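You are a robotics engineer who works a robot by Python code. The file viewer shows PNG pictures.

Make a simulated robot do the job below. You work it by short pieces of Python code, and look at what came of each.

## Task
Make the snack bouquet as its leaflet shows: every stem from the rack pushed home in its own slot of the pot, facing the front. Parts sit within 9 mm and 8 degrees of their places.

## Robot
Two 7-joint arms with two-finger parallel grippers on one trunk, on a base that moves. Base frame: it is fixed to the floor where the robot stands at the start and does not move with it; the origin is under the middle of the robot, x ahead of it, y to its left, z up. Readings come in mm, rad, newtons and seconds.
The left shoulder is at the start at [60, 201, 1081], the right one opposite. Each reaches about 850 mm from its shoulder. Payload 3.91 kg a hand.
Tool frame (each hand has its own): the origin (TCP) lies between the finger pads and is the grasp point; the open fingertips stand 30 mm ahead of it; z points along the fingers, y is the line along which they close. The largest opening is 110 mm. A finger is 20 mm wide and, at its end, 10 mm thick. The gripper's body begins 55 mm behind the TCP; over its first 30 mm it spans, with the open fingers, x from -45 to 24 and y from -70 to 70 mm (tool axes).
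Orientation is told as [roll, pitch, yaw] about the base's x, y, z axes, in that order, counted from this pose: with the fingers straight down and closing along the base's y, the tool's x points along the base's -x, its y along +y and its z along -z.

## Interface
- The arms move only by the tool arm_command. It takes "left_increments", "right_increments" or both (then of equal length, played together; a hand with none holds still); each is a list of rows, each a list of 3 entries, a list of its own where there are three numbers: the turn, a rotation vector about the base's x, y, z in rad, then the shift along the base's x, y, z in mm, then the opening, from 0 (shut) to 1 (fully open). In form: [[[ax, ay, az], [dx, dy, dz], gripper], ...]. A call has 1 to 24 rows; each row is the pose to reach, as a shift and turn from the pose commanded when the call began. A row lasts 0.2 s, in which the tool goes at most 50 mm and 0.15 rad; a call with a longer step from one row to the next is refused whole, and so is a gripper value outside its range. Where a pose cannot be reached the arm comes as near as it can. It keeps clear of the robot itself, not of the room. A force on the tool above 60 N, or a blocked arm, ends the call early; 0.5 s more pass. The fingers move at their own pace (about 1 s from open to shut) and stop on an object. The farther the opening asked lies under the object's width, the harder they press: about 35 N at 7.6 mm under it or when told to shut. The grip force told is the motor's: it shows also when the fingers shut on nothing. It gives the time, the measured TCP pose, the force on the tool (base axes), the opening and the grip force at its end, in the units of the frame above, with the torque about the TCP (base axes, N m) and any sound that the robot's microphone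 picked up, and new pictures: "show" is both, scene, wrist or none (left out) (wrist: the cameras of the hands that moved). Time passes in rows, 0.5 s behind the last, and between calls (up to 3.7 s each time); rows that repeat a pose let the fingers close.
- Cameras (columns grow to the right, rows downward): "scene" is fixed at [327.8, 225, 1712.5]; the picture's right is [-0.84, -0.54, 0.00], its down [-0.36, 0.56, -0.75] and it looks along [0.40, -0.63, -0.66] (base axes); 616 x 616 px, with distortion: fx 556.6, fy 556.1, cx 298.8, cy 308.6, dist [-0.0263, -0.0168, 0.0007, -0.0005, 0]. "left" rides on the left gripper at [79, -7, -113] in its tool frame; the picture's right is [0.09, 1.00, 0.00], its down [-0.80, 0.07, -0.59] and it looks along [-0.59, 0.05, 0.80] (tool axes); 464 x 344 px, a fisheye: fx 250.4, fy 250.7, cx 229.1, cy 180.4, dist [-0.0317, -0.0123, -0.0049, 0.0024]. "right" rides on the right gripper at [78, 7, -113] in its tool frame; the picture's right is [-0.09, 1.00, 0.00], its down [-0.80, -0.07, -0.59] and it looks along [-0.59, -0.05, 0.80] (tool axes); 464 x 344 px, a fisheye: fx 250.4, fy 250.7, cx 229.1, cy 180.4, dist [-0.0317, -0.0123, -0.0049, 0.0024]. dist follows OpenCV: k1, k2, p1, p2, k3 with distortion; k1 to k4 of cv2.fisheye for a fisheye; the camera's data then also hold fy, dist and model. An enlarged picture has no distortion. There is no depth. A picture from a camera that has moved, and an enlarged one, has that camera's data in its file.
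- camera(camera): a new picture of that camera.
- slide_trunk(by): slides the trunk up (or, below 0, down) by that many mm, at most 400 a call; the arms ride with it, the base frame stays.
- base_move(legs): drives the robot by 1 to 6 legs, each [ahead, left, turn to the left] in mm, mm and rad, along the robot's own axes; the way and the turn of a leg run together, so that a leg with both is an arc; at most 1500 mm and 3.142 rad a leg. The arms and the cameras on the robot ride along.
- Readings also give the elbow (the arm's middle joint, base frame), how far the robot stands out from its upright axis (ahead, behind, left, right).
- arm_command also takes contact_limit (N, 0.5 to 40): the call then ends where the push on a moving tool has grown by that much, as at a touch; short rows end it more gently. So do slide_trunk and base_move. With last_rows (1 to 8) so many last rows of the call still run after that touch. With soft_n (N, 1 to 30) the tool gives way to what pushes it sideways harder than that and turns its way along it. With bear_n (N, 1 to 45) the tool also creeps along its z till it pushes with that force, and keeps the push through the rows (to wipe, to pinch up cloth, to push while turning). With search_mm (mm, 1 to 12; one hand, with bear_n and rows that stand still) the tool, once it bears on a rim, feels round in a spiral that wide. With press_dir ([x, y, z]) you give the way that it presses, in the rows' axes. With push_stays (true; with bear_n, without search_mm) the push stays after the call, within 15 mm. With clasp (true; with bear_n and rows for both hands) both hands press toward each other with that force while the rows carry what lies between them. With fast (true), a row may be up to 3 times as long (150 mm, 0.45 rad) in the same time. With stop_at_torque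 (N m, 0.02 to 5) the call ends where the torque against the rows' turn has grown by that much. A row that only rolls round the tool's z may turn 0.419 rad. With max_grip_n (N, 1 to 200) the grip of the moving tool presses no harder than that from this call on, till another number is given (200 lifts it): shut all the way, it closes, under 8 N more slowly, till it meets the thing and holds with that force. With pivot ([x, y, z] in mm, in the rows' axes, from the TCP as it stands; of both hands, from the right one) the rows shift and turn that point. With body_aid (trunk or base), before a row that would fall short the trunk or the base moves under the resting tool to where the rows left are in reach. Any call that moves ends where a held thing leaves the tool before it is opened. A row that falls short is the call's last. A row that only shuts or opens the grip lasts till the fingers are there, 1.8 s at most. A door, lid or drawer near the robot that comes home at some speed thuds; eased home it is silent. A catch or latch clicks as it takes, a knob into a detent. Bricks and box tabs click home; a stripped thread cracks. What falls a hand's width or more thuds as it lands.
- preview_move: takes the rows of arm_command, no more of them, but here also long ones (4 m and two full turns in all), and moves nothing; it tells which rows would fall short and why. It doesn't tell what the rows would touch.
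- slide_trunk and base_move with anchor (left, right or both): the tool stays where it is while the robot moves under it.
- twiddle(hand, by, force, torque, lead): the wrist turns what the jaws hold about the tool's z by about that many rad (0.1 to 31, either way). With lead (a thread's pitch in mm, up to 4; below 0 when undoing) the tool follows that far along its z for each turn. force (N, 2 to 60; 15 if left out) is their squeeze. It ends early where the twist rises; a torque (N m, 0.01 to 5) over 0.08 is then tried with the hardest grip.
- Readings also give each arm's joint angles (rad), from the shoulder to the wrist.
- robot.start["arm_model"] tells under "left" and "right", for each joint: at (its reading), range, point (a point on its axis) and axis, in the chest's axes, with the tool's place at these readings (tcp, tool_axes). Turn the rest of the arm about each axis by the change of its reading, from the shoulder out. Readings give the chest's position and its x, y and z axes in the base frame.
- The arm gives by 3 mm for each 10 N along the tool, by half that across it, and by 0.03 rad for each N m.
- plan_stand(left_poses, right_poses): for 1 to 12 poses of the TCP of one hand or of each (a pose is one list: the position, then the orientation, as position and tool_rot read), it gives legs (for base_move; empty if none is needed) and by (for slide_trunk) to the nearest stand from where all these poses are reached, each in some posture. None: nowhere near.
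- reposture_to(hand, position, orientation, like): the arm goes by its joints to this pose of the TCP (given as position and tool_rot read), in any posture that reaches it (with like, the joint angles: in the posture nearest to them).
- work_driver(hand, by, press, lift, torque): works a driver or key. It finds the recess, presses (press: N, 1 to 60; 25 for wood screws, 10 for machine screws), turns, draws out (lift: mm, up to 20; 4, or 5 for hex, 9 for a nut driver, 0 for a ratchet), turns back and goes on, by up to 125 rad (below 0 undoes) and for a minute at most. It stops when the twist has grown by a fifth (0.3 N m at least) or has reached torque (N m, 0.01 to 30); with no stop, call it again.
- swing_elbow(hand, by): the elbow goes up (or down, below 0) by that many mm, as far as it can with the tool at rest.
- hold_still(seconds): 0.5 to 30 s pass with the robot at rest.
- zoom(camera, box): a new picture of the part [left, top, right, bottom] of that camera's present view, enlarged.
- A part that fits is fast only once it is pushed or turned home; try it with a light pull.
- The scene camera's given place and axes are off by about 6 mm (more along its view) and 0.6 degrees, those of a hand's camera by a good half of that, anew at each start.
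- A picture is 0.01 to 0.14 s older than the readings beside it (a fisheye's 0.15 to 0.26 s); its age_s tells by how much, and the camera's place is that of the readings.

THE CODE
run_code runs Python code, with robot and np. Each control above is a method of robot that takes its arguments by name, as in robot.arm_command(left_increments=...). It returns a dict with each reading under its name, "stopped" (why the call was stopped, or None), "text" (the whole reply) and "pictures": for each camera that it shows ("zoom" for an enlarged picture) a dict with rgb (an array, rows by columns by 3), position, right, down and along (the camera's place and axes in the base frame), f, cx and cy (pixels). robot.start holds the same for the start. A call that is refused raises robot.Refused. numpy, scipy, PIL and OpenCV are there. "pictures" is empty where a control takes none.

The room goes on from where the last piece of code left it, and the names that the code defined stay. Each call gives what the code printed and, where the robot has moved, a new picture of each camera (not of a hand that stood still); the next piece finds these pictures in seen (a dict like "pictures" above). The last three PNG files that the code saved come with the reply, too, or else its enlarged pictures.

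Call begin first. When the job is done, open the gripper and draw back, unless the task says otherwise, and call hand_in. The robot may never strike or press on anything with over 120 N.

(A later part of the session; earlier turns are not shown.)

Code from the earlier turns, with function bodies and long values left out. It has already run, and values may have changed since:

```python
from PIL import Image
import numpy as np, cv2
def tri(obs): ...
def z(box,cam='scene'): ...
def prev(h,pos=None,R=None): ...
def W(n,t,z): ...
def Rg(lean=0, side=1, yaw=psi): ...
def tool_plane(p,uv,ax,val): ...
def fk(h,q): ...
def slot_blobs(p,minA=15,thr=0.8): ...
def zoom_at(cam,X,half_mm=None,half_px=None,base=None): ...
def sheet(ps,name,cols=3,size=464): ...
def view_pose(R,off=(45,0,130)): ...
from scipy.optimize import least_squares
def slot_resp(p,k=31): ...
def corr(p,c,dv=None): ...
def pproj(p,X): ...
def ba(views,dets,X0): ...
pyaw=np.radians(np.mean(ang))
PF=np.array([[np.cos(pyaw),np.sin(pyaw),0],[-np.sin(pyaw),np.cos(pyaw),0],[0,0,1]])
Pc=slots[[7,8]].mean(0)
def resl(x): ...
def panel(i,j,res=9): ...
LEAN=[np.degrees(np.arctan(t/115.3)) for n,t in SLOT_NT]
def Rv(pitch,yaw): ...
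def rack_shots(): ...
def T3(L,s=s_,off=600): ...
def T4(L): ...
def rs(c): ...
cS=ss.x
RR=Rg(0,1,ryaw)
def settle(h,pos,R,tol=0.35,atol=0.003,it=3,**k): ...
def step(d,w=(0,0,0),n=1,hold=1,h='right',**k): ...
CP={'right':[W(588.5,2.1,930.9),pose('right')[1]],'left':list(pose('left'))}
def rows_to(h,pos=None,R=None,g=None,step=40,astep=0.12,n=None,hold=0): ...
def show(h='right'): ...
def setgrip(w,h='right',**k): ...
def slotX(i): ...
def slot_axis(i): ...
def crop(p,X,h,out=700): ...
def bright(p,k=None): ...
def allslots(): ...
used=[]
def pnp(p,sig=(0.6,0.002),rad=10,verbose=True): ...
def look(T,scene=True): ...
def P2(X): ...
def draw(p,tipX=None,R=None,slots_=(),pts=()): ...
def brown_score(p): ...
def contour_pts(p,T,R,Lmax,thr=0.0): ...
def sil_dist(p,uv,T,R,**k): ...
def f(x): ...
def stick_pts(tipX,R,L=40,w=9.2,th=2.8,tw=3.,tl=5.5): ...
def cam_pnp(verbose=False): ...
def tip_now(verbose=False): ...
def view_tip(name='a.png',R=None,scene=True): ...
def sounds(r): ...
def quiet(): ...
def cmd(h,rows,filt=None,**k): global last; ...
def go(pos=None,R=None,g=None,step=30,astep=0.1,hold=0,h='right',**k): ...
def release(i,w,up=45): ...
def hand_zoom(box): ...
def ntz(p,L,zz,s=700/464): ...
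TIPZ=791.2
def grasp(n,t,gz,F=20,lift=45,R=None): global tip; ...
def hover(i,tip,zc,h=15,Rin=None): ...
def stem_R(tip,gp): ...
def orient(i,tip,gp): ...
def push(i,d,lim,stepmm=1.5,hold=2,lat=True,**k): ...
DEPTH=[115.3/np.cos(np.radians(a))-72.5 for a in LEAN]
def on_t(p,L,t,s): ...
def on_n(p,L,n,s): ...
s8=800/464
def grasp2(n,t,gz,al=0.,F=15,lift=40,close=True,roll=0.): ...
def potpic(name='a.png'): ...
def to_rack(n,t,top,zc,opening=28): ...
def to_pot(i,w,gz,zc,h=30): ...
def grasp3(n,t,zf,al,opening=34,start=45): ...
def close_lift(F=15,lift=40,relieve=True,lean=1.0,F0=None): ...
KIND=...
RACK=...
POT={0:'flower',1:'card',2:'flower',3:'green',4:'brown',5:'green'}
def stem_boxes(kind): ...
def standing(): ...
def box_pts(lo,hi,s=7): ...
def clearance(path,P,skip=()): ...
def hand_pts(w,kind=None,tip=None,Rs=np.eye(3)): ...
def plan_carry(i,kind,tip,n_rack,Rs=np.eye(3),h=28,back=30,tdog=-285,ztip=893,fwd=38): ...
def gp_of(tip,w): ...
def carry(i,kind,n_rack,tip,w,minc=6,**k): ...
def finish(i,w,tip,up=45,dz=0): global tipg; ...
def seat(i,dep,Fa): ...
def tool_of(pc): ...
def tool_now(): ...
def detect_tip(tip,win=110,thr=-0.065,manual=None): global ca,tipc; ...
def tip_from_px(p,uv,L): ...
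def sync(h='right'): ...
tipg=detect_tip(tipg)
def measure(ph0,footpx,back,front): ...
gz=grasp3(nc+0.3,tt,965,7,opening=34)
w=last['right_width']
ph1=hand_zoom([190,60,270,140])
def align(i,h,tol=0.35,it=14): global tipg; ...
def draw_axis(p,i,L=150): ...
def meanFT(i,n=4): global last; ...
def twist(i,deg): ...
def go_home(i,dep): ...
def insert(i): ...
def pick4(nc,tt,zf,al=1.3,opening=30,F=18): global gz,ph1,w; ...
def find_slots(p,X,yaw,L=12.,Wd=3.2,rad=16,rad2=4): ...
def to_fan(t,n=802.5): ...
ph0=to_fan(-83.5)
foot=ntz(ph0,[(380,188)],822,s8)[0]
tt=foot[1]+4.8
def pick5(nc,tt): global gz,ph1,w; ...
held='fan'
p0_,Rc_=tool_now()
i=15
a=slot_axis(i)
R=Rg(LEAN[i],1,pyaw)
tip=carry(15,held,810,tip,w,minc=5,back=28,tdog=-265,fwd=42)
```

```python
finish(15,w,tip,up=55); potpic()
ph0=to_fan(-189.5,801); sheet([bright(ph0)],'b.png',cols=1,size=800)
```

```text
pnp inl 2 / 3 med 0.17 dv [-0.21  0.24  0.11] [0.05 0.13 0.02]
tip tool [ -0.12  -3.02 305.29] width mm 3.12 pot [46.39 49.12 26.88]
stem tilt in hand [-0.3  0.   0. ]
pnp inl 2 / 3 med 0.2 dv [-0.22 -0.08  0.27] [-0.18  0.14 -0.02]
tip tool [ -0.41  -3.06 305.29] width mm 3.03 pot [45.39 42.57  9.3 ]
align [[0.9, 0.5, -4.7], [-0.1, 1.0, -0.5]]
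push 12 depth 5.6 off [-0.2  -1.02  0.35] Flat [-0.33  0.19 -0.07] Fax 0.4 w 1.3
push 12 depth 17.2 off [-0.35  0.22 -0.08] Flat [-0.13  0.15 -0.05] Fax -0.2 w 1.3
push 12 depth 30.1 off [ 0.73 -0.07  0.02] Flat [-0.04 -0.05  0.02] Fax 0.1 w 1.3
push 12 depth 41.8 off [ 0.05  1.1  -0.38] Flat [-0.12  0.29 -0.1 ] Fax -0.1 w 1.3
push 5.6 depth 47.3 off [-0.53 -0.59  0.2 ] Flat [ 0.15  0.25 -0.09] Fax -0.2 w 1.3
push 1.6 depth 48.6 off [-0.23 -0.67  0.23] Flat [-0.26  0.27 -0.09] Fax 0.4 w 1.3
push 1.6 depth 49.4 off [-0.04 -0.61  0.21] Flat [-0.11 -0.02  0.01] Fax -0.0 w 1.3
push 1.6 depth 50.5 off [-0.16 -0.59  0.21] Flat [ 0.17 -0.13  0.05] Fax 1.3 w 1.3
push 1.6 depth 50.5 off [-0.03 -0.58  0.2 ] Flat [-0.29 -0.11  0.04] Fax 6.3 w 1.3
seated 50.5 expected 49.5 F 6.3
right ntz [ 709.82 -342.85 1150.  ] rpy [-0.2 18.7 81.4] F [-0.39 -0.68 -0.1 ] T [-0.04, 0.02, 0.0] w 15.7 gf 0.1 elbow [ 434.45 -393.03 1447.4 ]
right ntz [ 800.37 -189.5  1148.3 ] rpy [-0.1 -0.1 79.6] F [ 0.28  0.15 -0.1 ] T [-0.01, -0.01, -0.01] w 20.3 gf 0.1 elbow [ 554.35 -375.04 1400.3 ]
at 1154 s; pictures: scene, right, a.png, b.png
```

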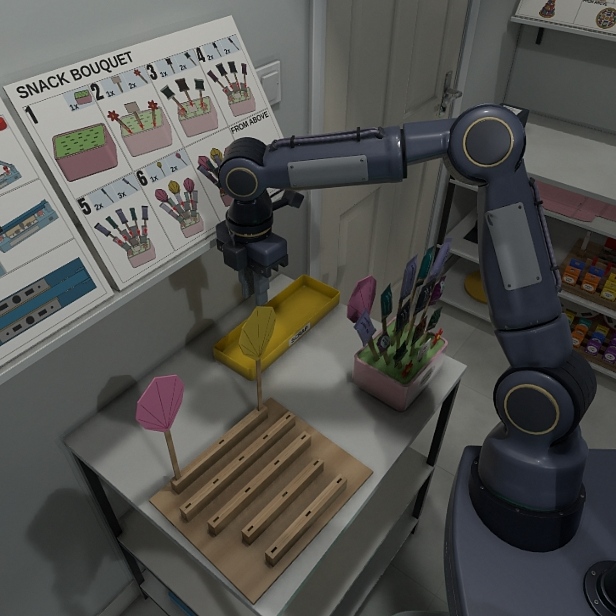

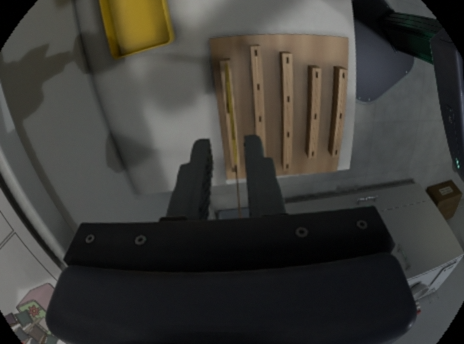

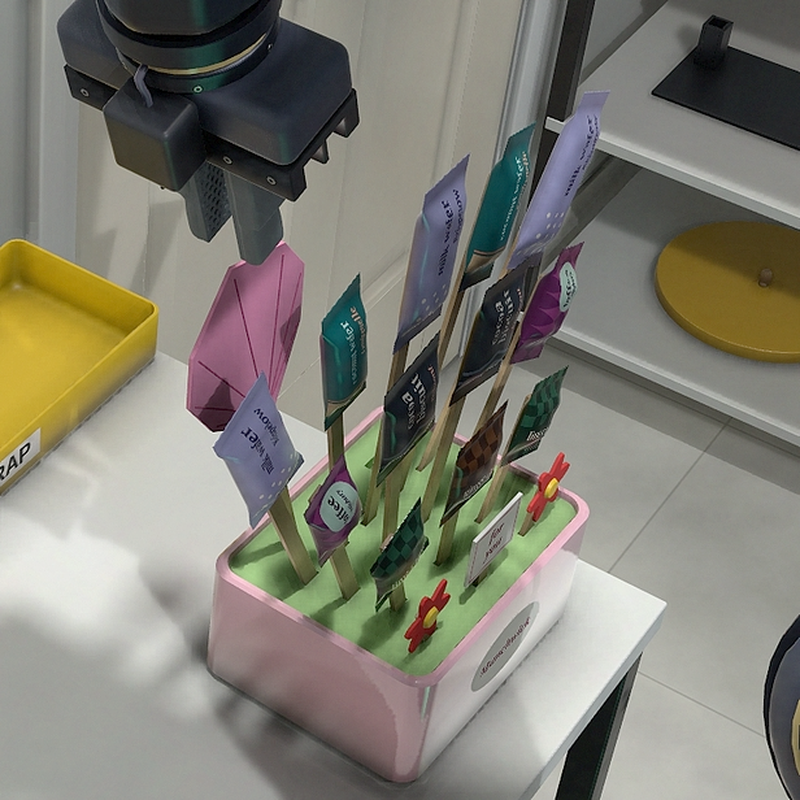

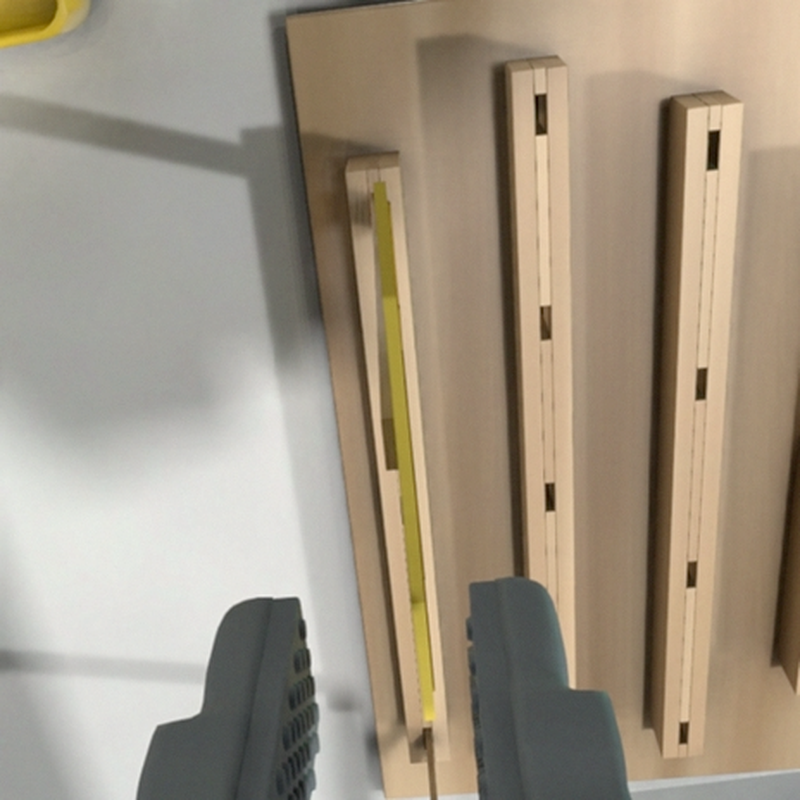

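```python
top=ntz(ph0,[(418,603)],1104,s8)[0]; stk=ntz(ph0,[(391,444)],1044,s8)[0]; print(top,stk)
pick5(top[0]+1.1,stk[1]+1)
RACK.pop('f3'); held='fan'; tip=np.array([0.5,-3.5,gz-TIPZ+2.5])
i=16; a=slot_axis(i); R=Rg(LEAN[i],1,pyaw); print('final hand clearance',clearance([(slotX(i)+a*h-R@tip,R) for h in (28,-DEPTH[i])],hand_pts(12)))
tip=carry(16,held,810,tip,w,minc=5,back=36,tdog=-225,fwd=45)
```

```text
[ 798.93 -187.88 1104.  ] [ 803.35 -189.99 1044.  ]
right ntz [ 798.2  -188.15 1093.4 ] rpy [-1.7  0.2 79.6] F [-1.87 -0.33  0.2 ] T [0.01, -0.02, -0.03] w 15.5 gf 0.0 elbow [ 559.74 -376.83 1390.9 ]
closed 1.5 18.3 meanF [ 0.14 -0.02 -0.1 ]
right ntz [ 796.28 -188.8  1136.3 ] rpy [-1.7  0.2 79.6] F [-0.35  0.24 -0.1 ] T [0.02, 0.01, -0.01] w 1.5 gf 18.2 elbow [ 544.52 -374.03 1402.4 ]
w 1.5 18.7
final hand clearance [(4.1, 'pot12')]
[(6.9, 'rails'), (69.0, 'rails'), (69.0, 'rails'), (69.0, 'rails'), (29.5, 'pot'), (17.2, 'pot12')]
right ntz [ 713.94 -480.83 1192.9 ] rpy [-0.2 -0.1 81.5] F [-0.19  0.48  0.  ] T [-0.01, 0.02, 0.0] w 1.5 gf 18.4 elbow [ 420.79 -388.13 1454.9 ]
pnp inl 2 / 2 med 0.18 dv [-0.22 -0.2   0.07] [-0.05  0.08 -0.02]
tip tool [ -1.4   -3.16 305.29] width mm 3.17 pot [45.81  2.19 28.32]
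pnp inl 2 / 2 med 0.16 dv [-0.21 -0.19  0.07] [-0.05  0.08 -0.02]
at 1181 s; pictures: scene, right, b.png, a.png
```

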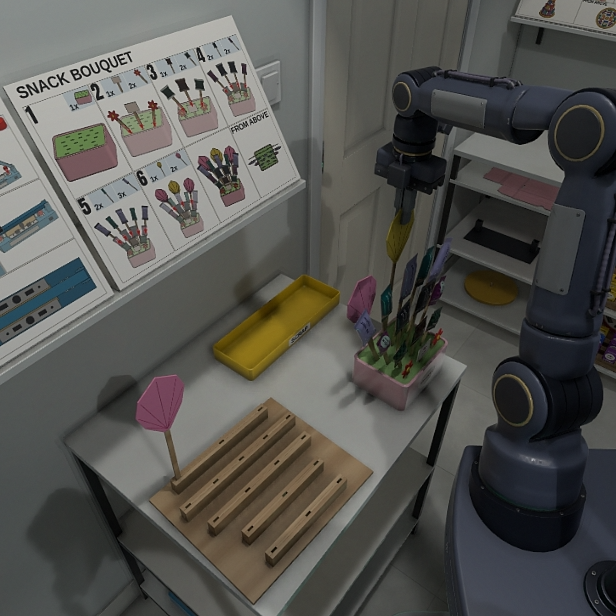

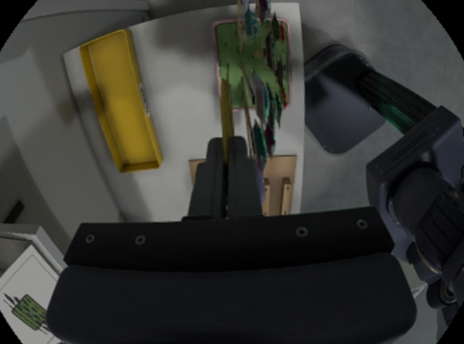

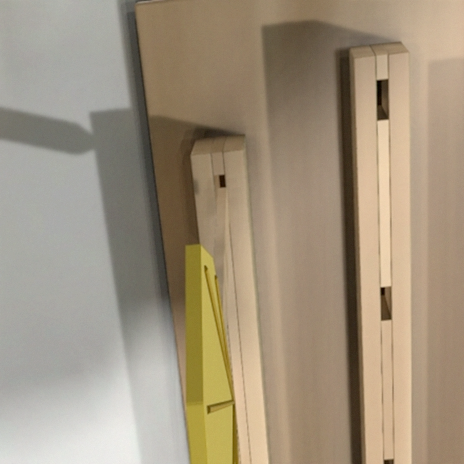

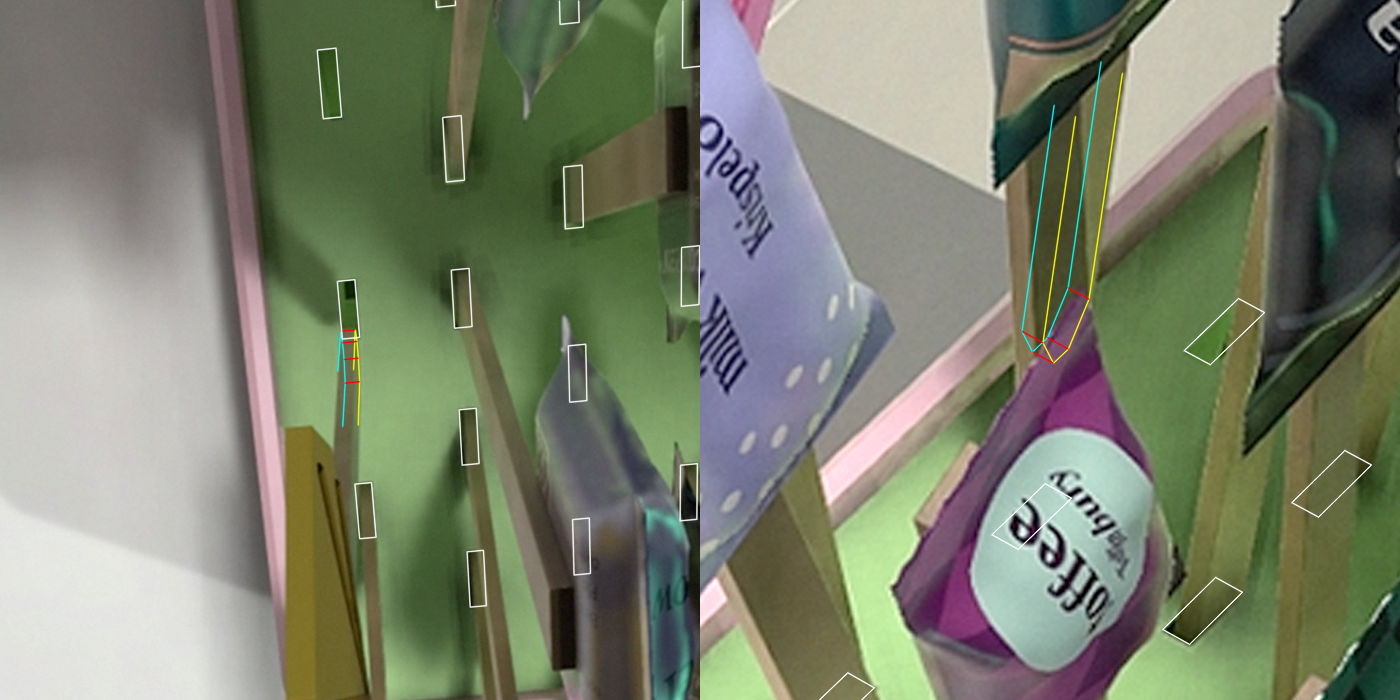

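```python
def finish5(i,tip):
    global tipg
    tip=detect_tip(tip,win=60); orient(i,tip,gp_of(tip,w))
    e=slotX(i)+slot_axis(i)*10-tip_now(); go(CP['right'][0]+e,step=3,hold=3,contact_limit=3,filt=0)
    tipg=detect_tip(tip,win=60)
    if np.linalg.norm(tipg-tip)>3: raise RuntimeError('tip moved')
    insert(i); release(i,10,up=55); POT[i]=held; show()
finish5(16,tip); potpic()
p,R=CP['right']; go(p+[0,0,20])
def to_fan(t,n=802.5):
    p,R=CP['right']
    go(W(735,-330,1200),RR,step=20); go(W(755,t,1185),RR,g=18/110,hold=3); go(W(n,t,1148),RR,step=5,hold=3,contact_limit=3); show()
    return hand_zoom([160,40,300,180])
ph0=to_fan(22.5,800); sheet([bright(ph0)],'b.png',cols=1,size=800)
```

```text
pnp inl 2 / 2 med 0.17 dv [-0.21 -0.2   0.07] [-0.05  0.08 -0.02]
tip tool [ -1.48  -3.22 305.29] width mm 3.13 pot [45.88  2.27 28.32]
stem tilt in hand [-0.26  0.    0.  ]
pnp inl 2 / 2 med 0.1 dv [-0.24 -0.18  0.06] [-0.05  0.15  0.01]
tip tool [ -1.4   -3.31 305.29] width mm 3.17 pot [46.51 -0.4   9.81]
align [[-0.2, 0.5, -4.8], [0.8, -0.5, 1.3], [0.6, 0.0, 0.4], [-0.5, 0.3, -1.3], [-0.6, 0.3, -1.3], [0.2, -0.0, -0.5]]
push 12 depth 6.4 off [-0.72 -0.46  0.  ] Flat [-0.21 -0.27  0.  ] Fax -0.1 w 1.5
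push 12 depth 18.7 off [0.85 0.42 0.  ] Flat [-0.14  0.39  0.  ] Fax 0.0 w 1.5
push 12 depth 30.1 off [-0.45 -0.3   0.  ] Flat [0.1  0.28 0.  ] Fax 0.1 w 1.5
push 10.7 depth 41.3 off [-0.35 -0.34  0.  ] Flat [0.37 0.18 0.  ] Fax -0.2 w 1.5
push 1.6 depth 42.3 off [ 0.02 -0.13  0.  ] Flat [ 0.46 -0.25  0.  ] Fax 0.3 w 1.5
push 1.6 depth 43.5 off [0.12 0.05 0.  ] Flat [-0.26  0.05  0.  ] Fax -0.1 w 1.5
push 1.6 depth 43.6 off [ 0.16 -0.09  0.  ] Flat [ 0.22 -0.26  0.  ] Fax 1.6 w 1.5
push 1.6 depth 44.1 off [0.39 0.91 0.  ] Flat [-0.29 -0.36  0.  ] Fax 6.9 w 1.5
seated 44.1 expected 42.8 F 6.9
right ntz [ 717.58 -483.03 1172.5 ] rpy [-0.2 -0.2 81.5] F [ 1.14 -0.71  0.6 ] T [-0.03, -0.01, 0.01] w 10.4 gf 0.1 elbow [ 426.11 -389.52 1453.4 ]
right ntz [ 797.89   20.36 1148.2 ] rpy [-0.2  0.  79.7] F [-0.35 -0.87  0.7 ] T [-0.01, 0.01, -0.03] w 18.2 gf 0.0 elbow [ 615.75 -230.88 1342.5 ]
at 1220 s; pictures: scene, right, a.png, b.png
```

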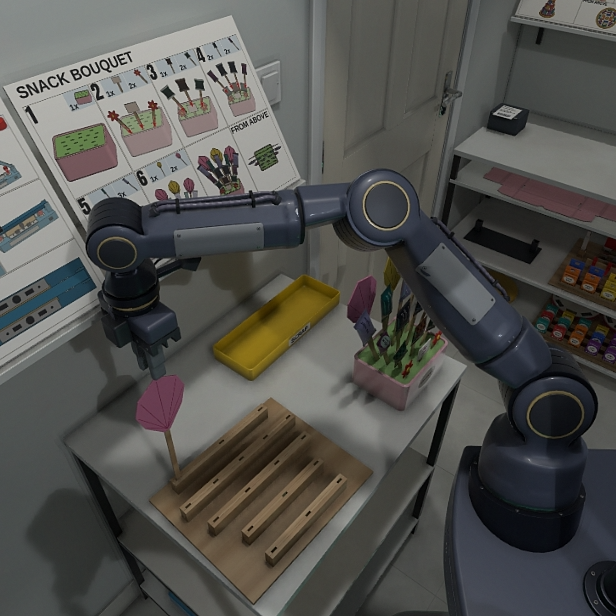

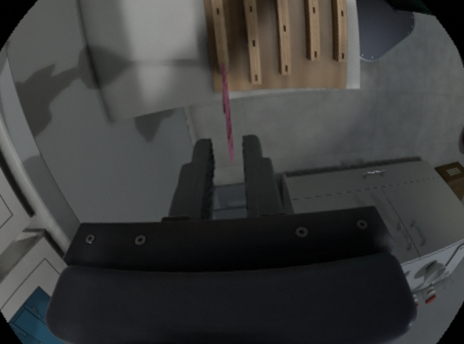

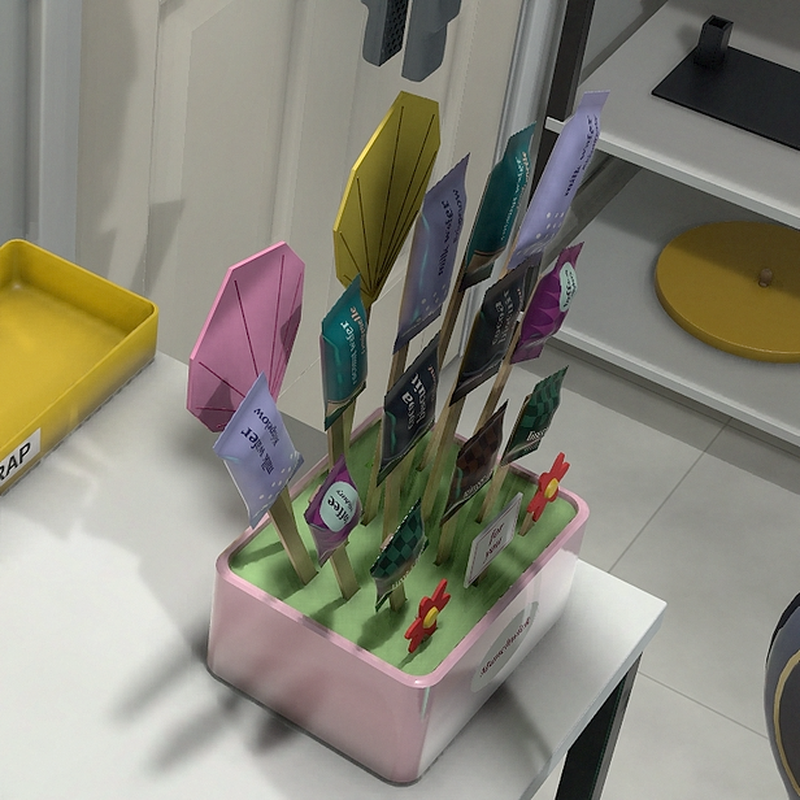

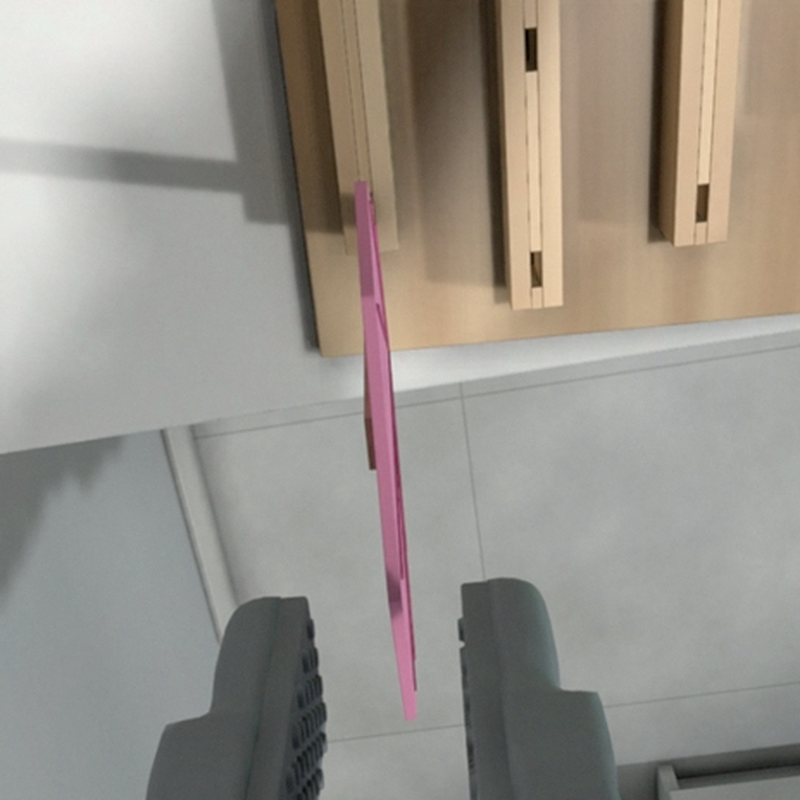

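```python
def pnp(p,sig=(0.6,0.002),rad=10,verbose=True):
    X=allslots(); dv=np.zeros(6); ids=[]
    for it in range(2):
        d=find_slots(corr(p,np.zeros(6),dv),X,pyaw,L=11.5,Wd=3.6,rad=rad if it==0 else 4,rad2=3 if it==0 else 2)
        if not d:
            if verbose: print('pnp: no slot seen')
            return dv
        ids=list(d); uv=np.array([d[i] for i in ids])
        f=lambda v: np.r_[(pproj(corr(p,np.zeros(6),v),X[ids])-uv).ravel()/0.3,v[:3]/sig[0],v[3:]/sig[1]]
        s=least_squares(f,dv,loss='cauchy' if len(ids)>2 else 'linear',x_scale=[1,1,1,.003,.003,.003]); dv=s.x
    e=np.linalg.norm(s.fun[:-6].reshape(-1,2),axis=1)*0.3
    if verbose: print('pnp inl',int((e<0.8).sum()),'/',len(ids),'med',round(float(np.median(e)),2),'dv',dv[:3],np.degrees(dv[3:]))
    return dv
top=ntz(ph0,[(393,598)],1104,s8)[0]; stk=ntz(ph0,[(369,444)],1044,s8)[0]; print(top,stk)
pick5(top[0]+1.1,stk[1]+1)
RACK.pop('f1'); held='fan'; tip=np.array([0.,-3.3,gz-TIPZ+2.5])
tip=carry(17,held,810,tip,w,minc=5,back=40,tdog=-200,fwd=50)
```

```text
[ 799.75   22.17 1104.  ] [ 804.78   20.57 1044.  ]
right ntz [ 800.09   22.27 1094.3 ] rpy [-1.6 -0.1 79.5] F [-0.07  0.39 -0.2 ] T [0.03, -0.01, -0.02] w 16.2 gf 0.2 elbow [ 622.86 -237.25 1332.3 ]
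closed 1.6 18.0 meanF [ 0.23 -0.16 -0.09]
right ntz [ 797.27   22.69 1135.2 ] rpy [-1.7 -0.1 79.4] F [ 0.4  -0.54 -0.2 ] T [0.02, 0.0, 0.01] w 1.6 gf 18.3 elbow [ 615.43 -237.13 1343.5 ]
w 1.6 18.5
[(6.7, 'rails'), (69.0, 'rails'), (69.0, 'rails'), (69.0, 'rails'), (28.4, 'pot'), (18.9, 'pot')]
right ntz [ 719.3  -630.98 1176.6 ] rpy [ -0.3 -19.   81.7] F [ 0.53 -0.11  0.4 ] T [-0.02, 0.01, 0.04] w 1.6 gf 18.6 elbow [ 501.2  -475.59 1383.1 ]
pnp inl 1 / 1 med 0.04 dv [-0.45  0.   -0.05] [-0.01  0.12  0.06]
tip tool [  1.6   -3.04 305.29] width mm 2.85 pot [ 47.51 -49.72  27.37]
pnp inl 1 / 1 med 0.04 dv [-0.45 -0.   -0.05] [-0.01  0.12  0.06]
at 1254 s; pictures: scene, right, b.png, a.png
```

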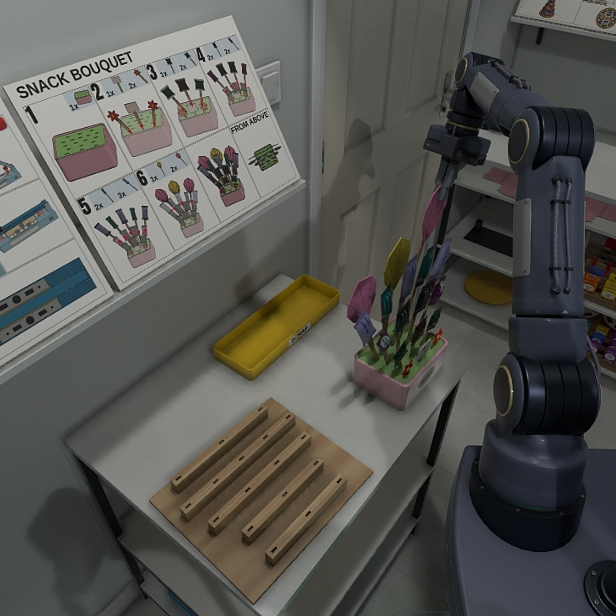

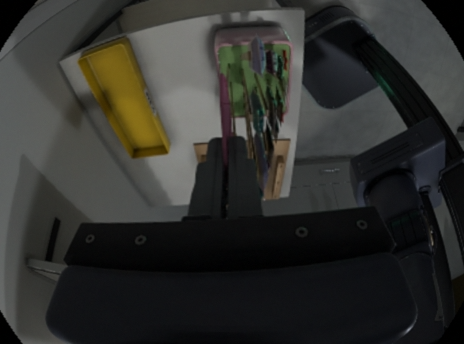

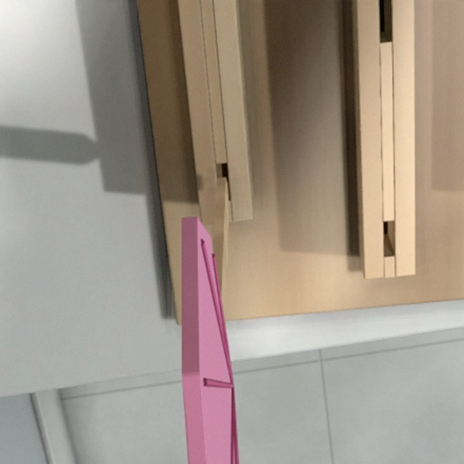

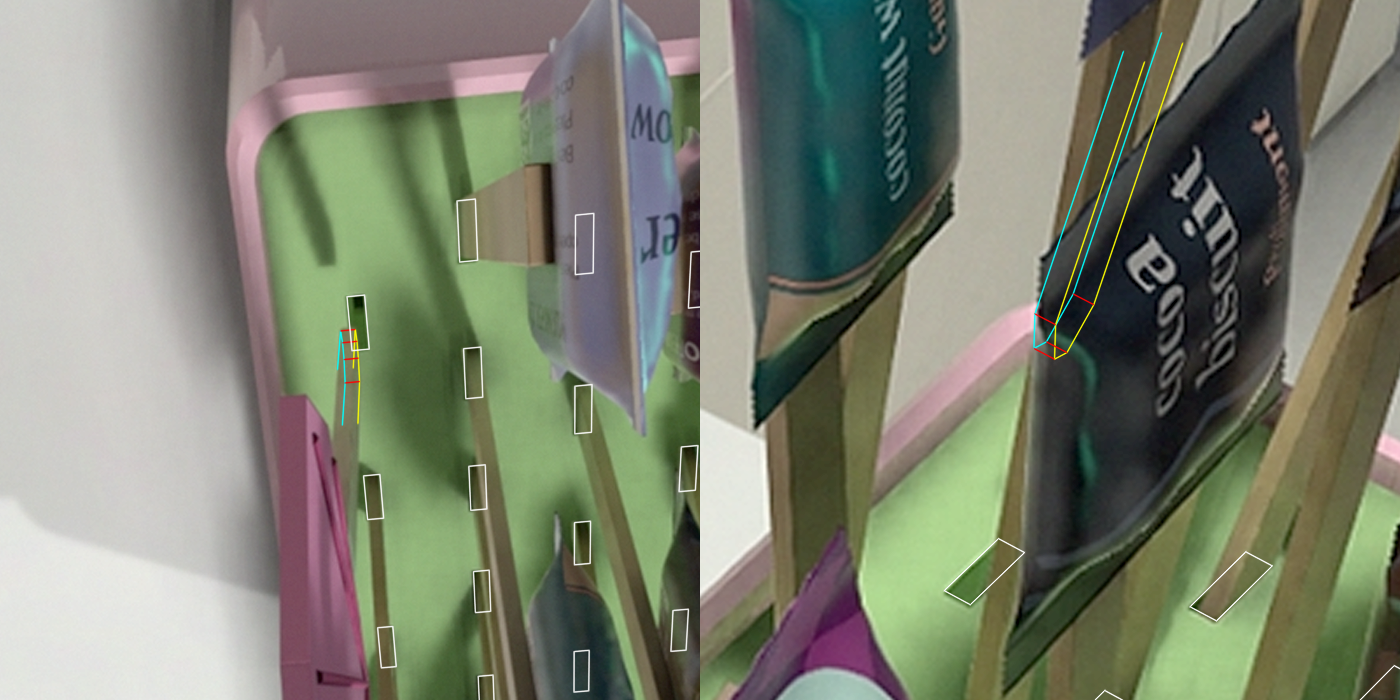

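```python
i=17; tip=detect_tip(tip,win=60); orient(i,tip,gp_of(tip,w))
e=slotX(i)+slot_axis(i)*10-tip_now(); go(CP['right'][0]+e,step=3,hold=3,contact_limit=3,filt=0)
tipg=detect_tip(tip,win=60); ep=align(i,5.0)
T=tip_now(); ph,psn,dv=look(T,False); c=crop(ph,T,70); sheet([bright(c),draw(c,T,CP['right'][1],[17])],'a.png',cols=2,size=600)
```

```text
pnp inl 1 / 1 med 0.04 dv [-0.45 -0.   -0.05] [-0.01  0.12  0.06]
tip tool [  1.62  -2.92 305.29] width mm 3.01 pot [ 47.39 -49.75  27.36]
stem tilt in hand [-0.32  0.    0.  ]
pnp inl 1 / 1 med 0.03 dv [-0.28  0.01 -0.02] [0.   0.07 0.04]
tip tool [  1.33  -3.23 305.29] width mm 2.52 pot [ 46.99 -42.39   9.13]
align [[-0.6, -0.5, -4.5], [0.4, -0.6, -0.1], [0.4, -0.6, -0.1], [0.4, -0.7, -0.1], [0.4, -0.4, -0.1], [0.5, -0.7, -0.2], [-1.2, -0.3, 0.9], [-0.7, -0.3, 0.7], [0.0, 0.2, -0.9]]
pnp inl 1 / 1 med 0.01 dv [-0.01  0.07  0.04] [0.02 0.   0.  ]
at 1267 s; pictures: scene, right, a.png
```

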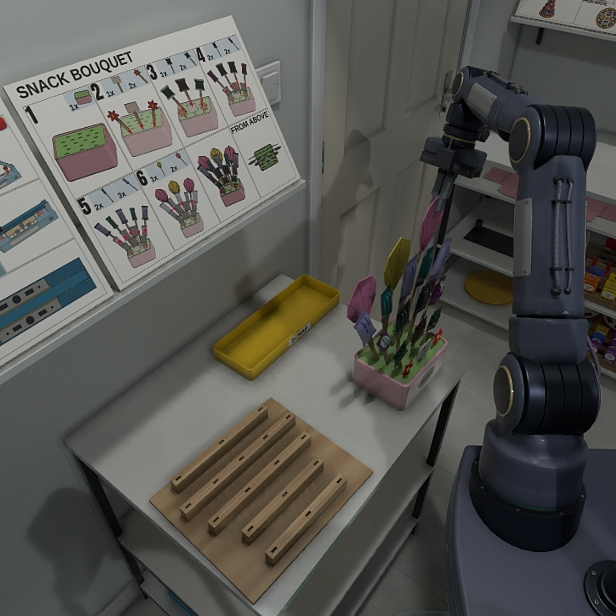

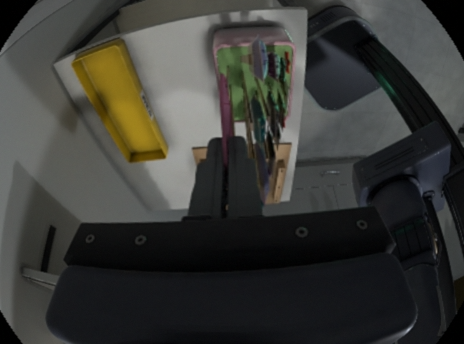

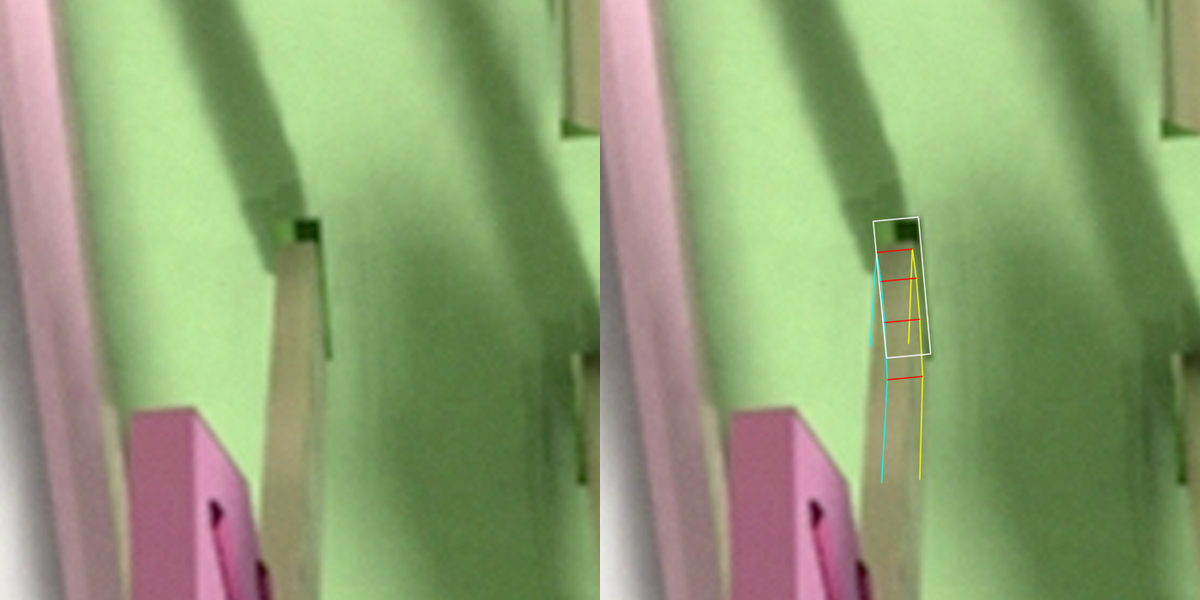

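```python
used.append(17)
r,dep,Fa=push(17,12,2.5,stepmm=0.9,lat=False)
assert not r['stopped'] and Fa<2
while dep<DEPTH[17]-4:
    r,dep,Fa=push(17,min(12,DEPTH[17]-2-dep),6,lat=False)
    assert not r['stopped'] and Fa<4
seat(17,dep,Fa); release(17,11,up=55); POT[17]='fan'; show(); potpic()
```

```text
push 12 depth 5.4 off [ 0.55 -1.17 -0.4 ] Flat [ 0.12 -0.16 -0.06] Fax 0.1 w 1.6
push 12 depth 18.0 off [0.41 1.31 0.45] Flat [ 0.12 -0.37 -0.13] Fax 0.0 w 1.6
push 12 depth 31.5 off [-1.02 -0.25 -0.09] Flat [-0.17 -0.44 -0.15] Fax -0.2 w 1.6
push 12 depth 42.0 off [0.67 0.66 0.23] Flat [ 0.48 -0.06 -0.02] Fax -0.3 w 1.6
push 5.4 depth 48.7 off [-0.6  -0.89 -0.31] Flat [0.19 0.07 0.03] Fax -0.1 w 1.6
push 1.6 depth 49.6 off [ 0.81 -0.24 -0.08] Flat [-0.56  0.18  0.06] Fax -0.1 w 1.6
push 1.6 depth 51.4 off [0.49 0.03 0.01] Flat [0.34 0.05 0.02] Fax 2.6 w 1.6
push 1.6 depth 51.5 off [ 0.72 -0.04 -0.01] Flat [0.02 0.16 0.05] Fax 6.4 w 1.6
seated 51.5 expected 49.5 F 6.4
right ntz [ 717.04 -620.51 1150.2 ] rpy [ -0.3 -19.1  81.6] F [-0.06  0.9  -0.2 ] T [0.02, -0.01, -0.01] w 11.1 gf 0.1 elbow [ 498.03 -468.54 1390.  ]
at 1287 s; pictures: scene, right, a.png
```

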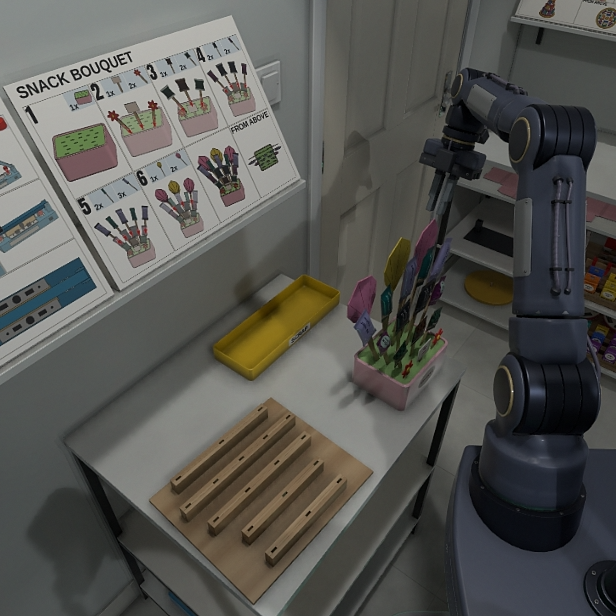

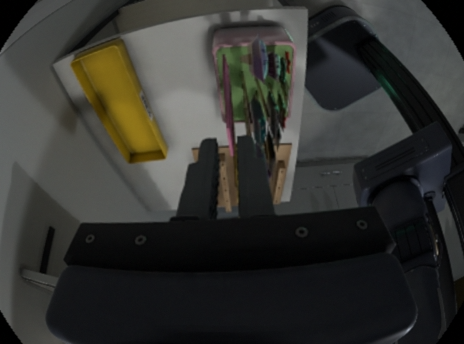

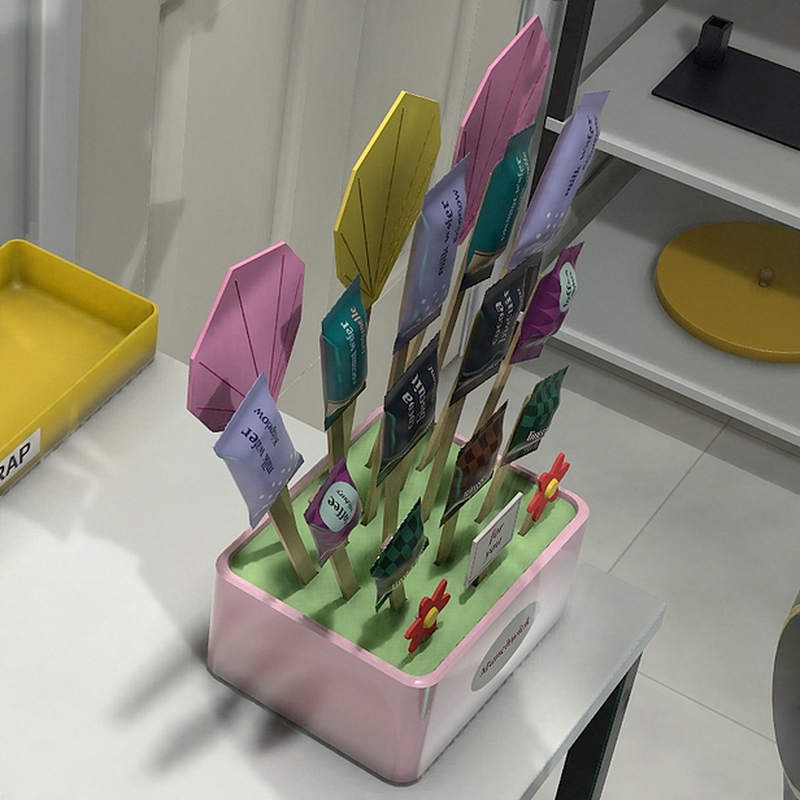

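```python
p,R=CP['right']; go(p-R[:,2]*25); go(W(680,-560,1200),Rg(0,1,pyaw),step=15); go(W(570,-520,1210),Rg(0,1,pyaw),step=20,hold=2)
Rv_=Rv(22,-8.6); print(prev('right',W(540,-482,1140),Rv_))
go(W(550,-500,1200),Rv(0,-8.6),g=1.0); go(W(540,-482,1140),Rv_,step=15,hold=3,contact_limit=4); last=robot.hold_still(seconds=2); show()
pf=hand_zoom([115,0,345,230])
tops={}
LEN={'card':92.8,'flower':81.8,'green':141.8,'brown':146,'purple':203.8,'black':207,'violet':280.6,'teal':268.2,'fan':312.8}
for i,k in POT.items(): tops[i]=slotX(i)+slot_axis(i)*(LEN[k]-DEPTH[i])-PF[0]*(1.5+KIND[k][3]/2)
def marks(p,sz):
    q=crop(p,Pc+[0,0,130],sz,900); return draw(q,pts=list(tops.values())),q
a,qa=marks(pf,200); b,qb=marks(corr(z([300,205,510,415]),cS),290)
Image.fromarray(a[::-1,::-1]).save('a.png'); Image.fromarray(b).save('b.png')
```

```text
every row is in reach
right ntz [ 539.85 -482.28 1138.4 ] rpy [ -0.2 -21.8  -8.7] F [-0.31 -0.56  0.2 ] T [-0.02, 0.02, 0.0] w 109.8 gf 0.0 elbow [ 333.28 -234.49 1462.3 ]
at 1301 s; pictures: scene, right, a.png, b.png
```

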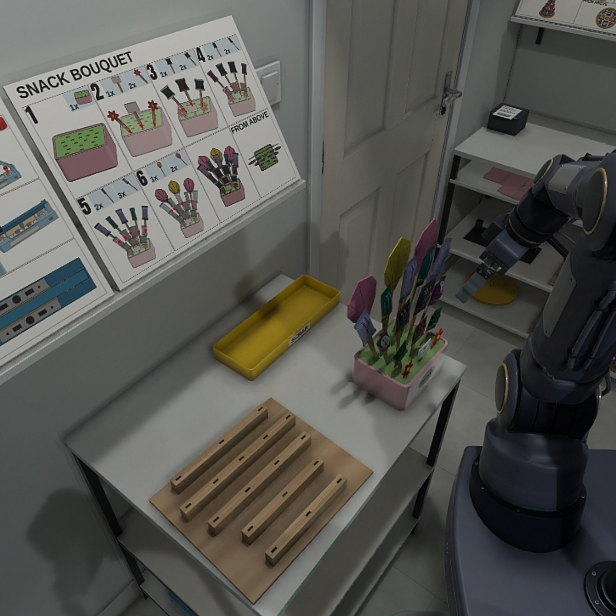

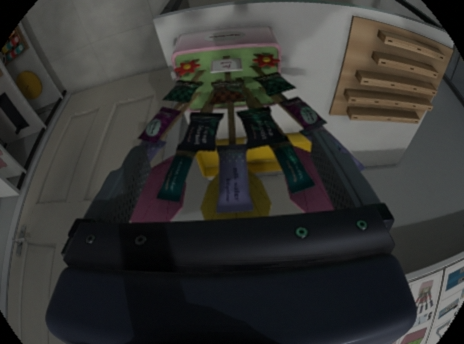

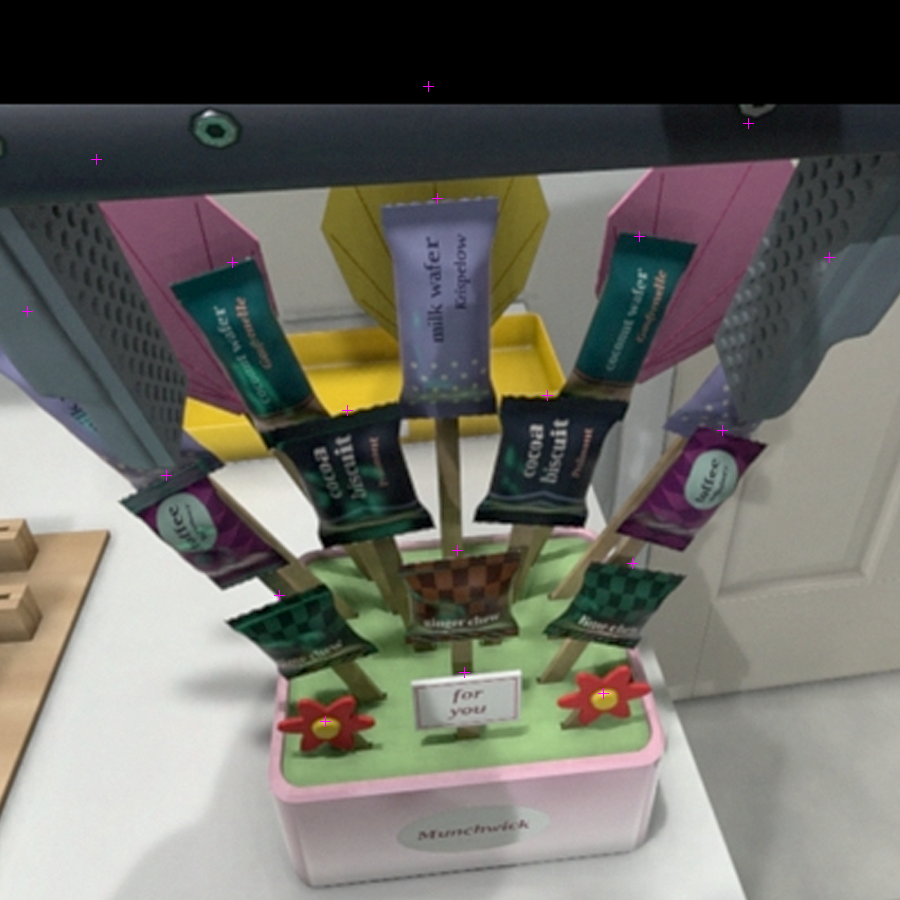

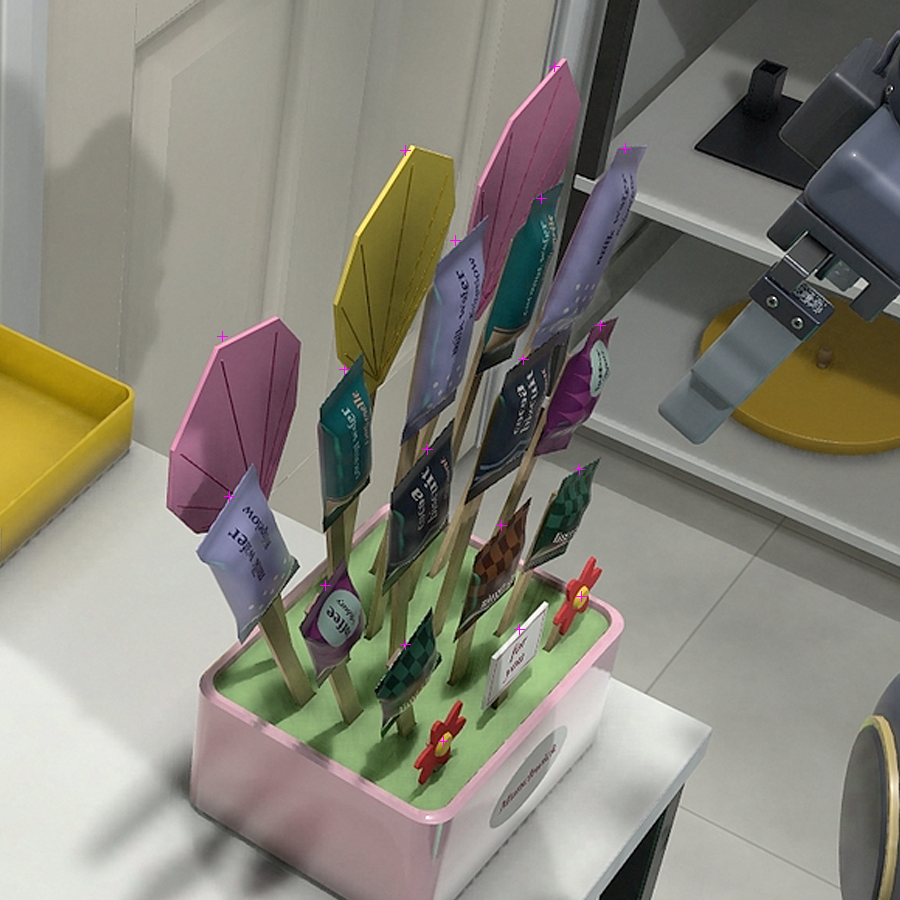

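```python
fl=lambda x,y:(899-x,899-y)
def chk(i,obs):
    X,e=tri(obs); d=X-tops[i]; a=slot_axis(i); L=LEN[POT[i]]
    print(i,POT[i],'top off (back,left,along)',np.array([d@PF[0],d@np.cross(a,PF[0]),d@a]).round(1),'deg',round(float(np.degrees(np.linalg.norm(d-a*(d@a))/(L-20))),1),e)
for i,h_,s2 in [(11,(211.5,272),(340,381)),(12,(440,202),(464,243)),(13,(659,239),(547,197)),(7,(337,416),(424,453)),(8,(565,397),(543,353)),(6,(165,484),(324,588)),(9,(733,435),(604,329)),(3,(276,605),(404,650)),(4,(463,555),(505,529)),(5,(640,567),(580,478)),(1,(466,674),(520,634))]:
    chk(i,[(qa,fl(*h_)),(qb,s2)])
go(W(520,-482,1190),Rv(42,-8.6),step=12,hold=3,contact_limit=4); last=robot.hold_still(seconds=1); show()
pf2=hand_zoom([100,0,360,230]); a,qa2=marks(pf2,225); Image.fromarray(a[::-1,::-1]).save('a.png')
```

```text
11 teal top off (back,left,along) [-2.9  7.1  0.4] deg 1.8 [0.7, 0.7]
12 violet top off (back,left,along) [-4.  -0.8  0.1] deg 0.9 [0.1, 0.1]
13 teal top off (back,left,along) [ 1.  -8.4 -1.2] deg 1.9 [0.8, 0.8]
7 black top off (back,left,along) [-1.3  3.7  0.2] deg 1.2 [1.0, 1.0]
8 black top off (back,left,along) [-6.2 -5.   4.2] deg 2.4 [0.1, 0.1]
6 purple top off (back,left,along) [-0.5  1.5 -2.2] deg 0.5 [1.3, 1.3]
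9 purple top off (back,left,along) [ 0.1 -6.2 -2. ] deg 1.9 [0.9, 0.9]
3 green top off (back,left,along) [-1.3  2.4 -2.5] deg 1.3 [1.0, 1.0]
4 brown top off (back,left,along) [-1.  -2.2 -2.6] deg 1.1 [0.4, 0.4]
5 green top off (back,left,along) [ 1.  -6.2 -4.9] deg 2.9 [1.5, 1.5]
1 card top off (back,left,along) [-0.  -0.7 -2.6] deg 0.5 [0.6, 0.6]
right ntz [ 517.99 -480.96 1190.7 ] rpy [ -0.1 -42.1  -8.6] F [0.06 0.82 0.2 ] T [0.03, -0.01, 0.02] w 109.8 gf 0.0 elbow [ 279.42 -209.46 1451.  ]
at 1305 s; pictures: scene, right, a.png
```

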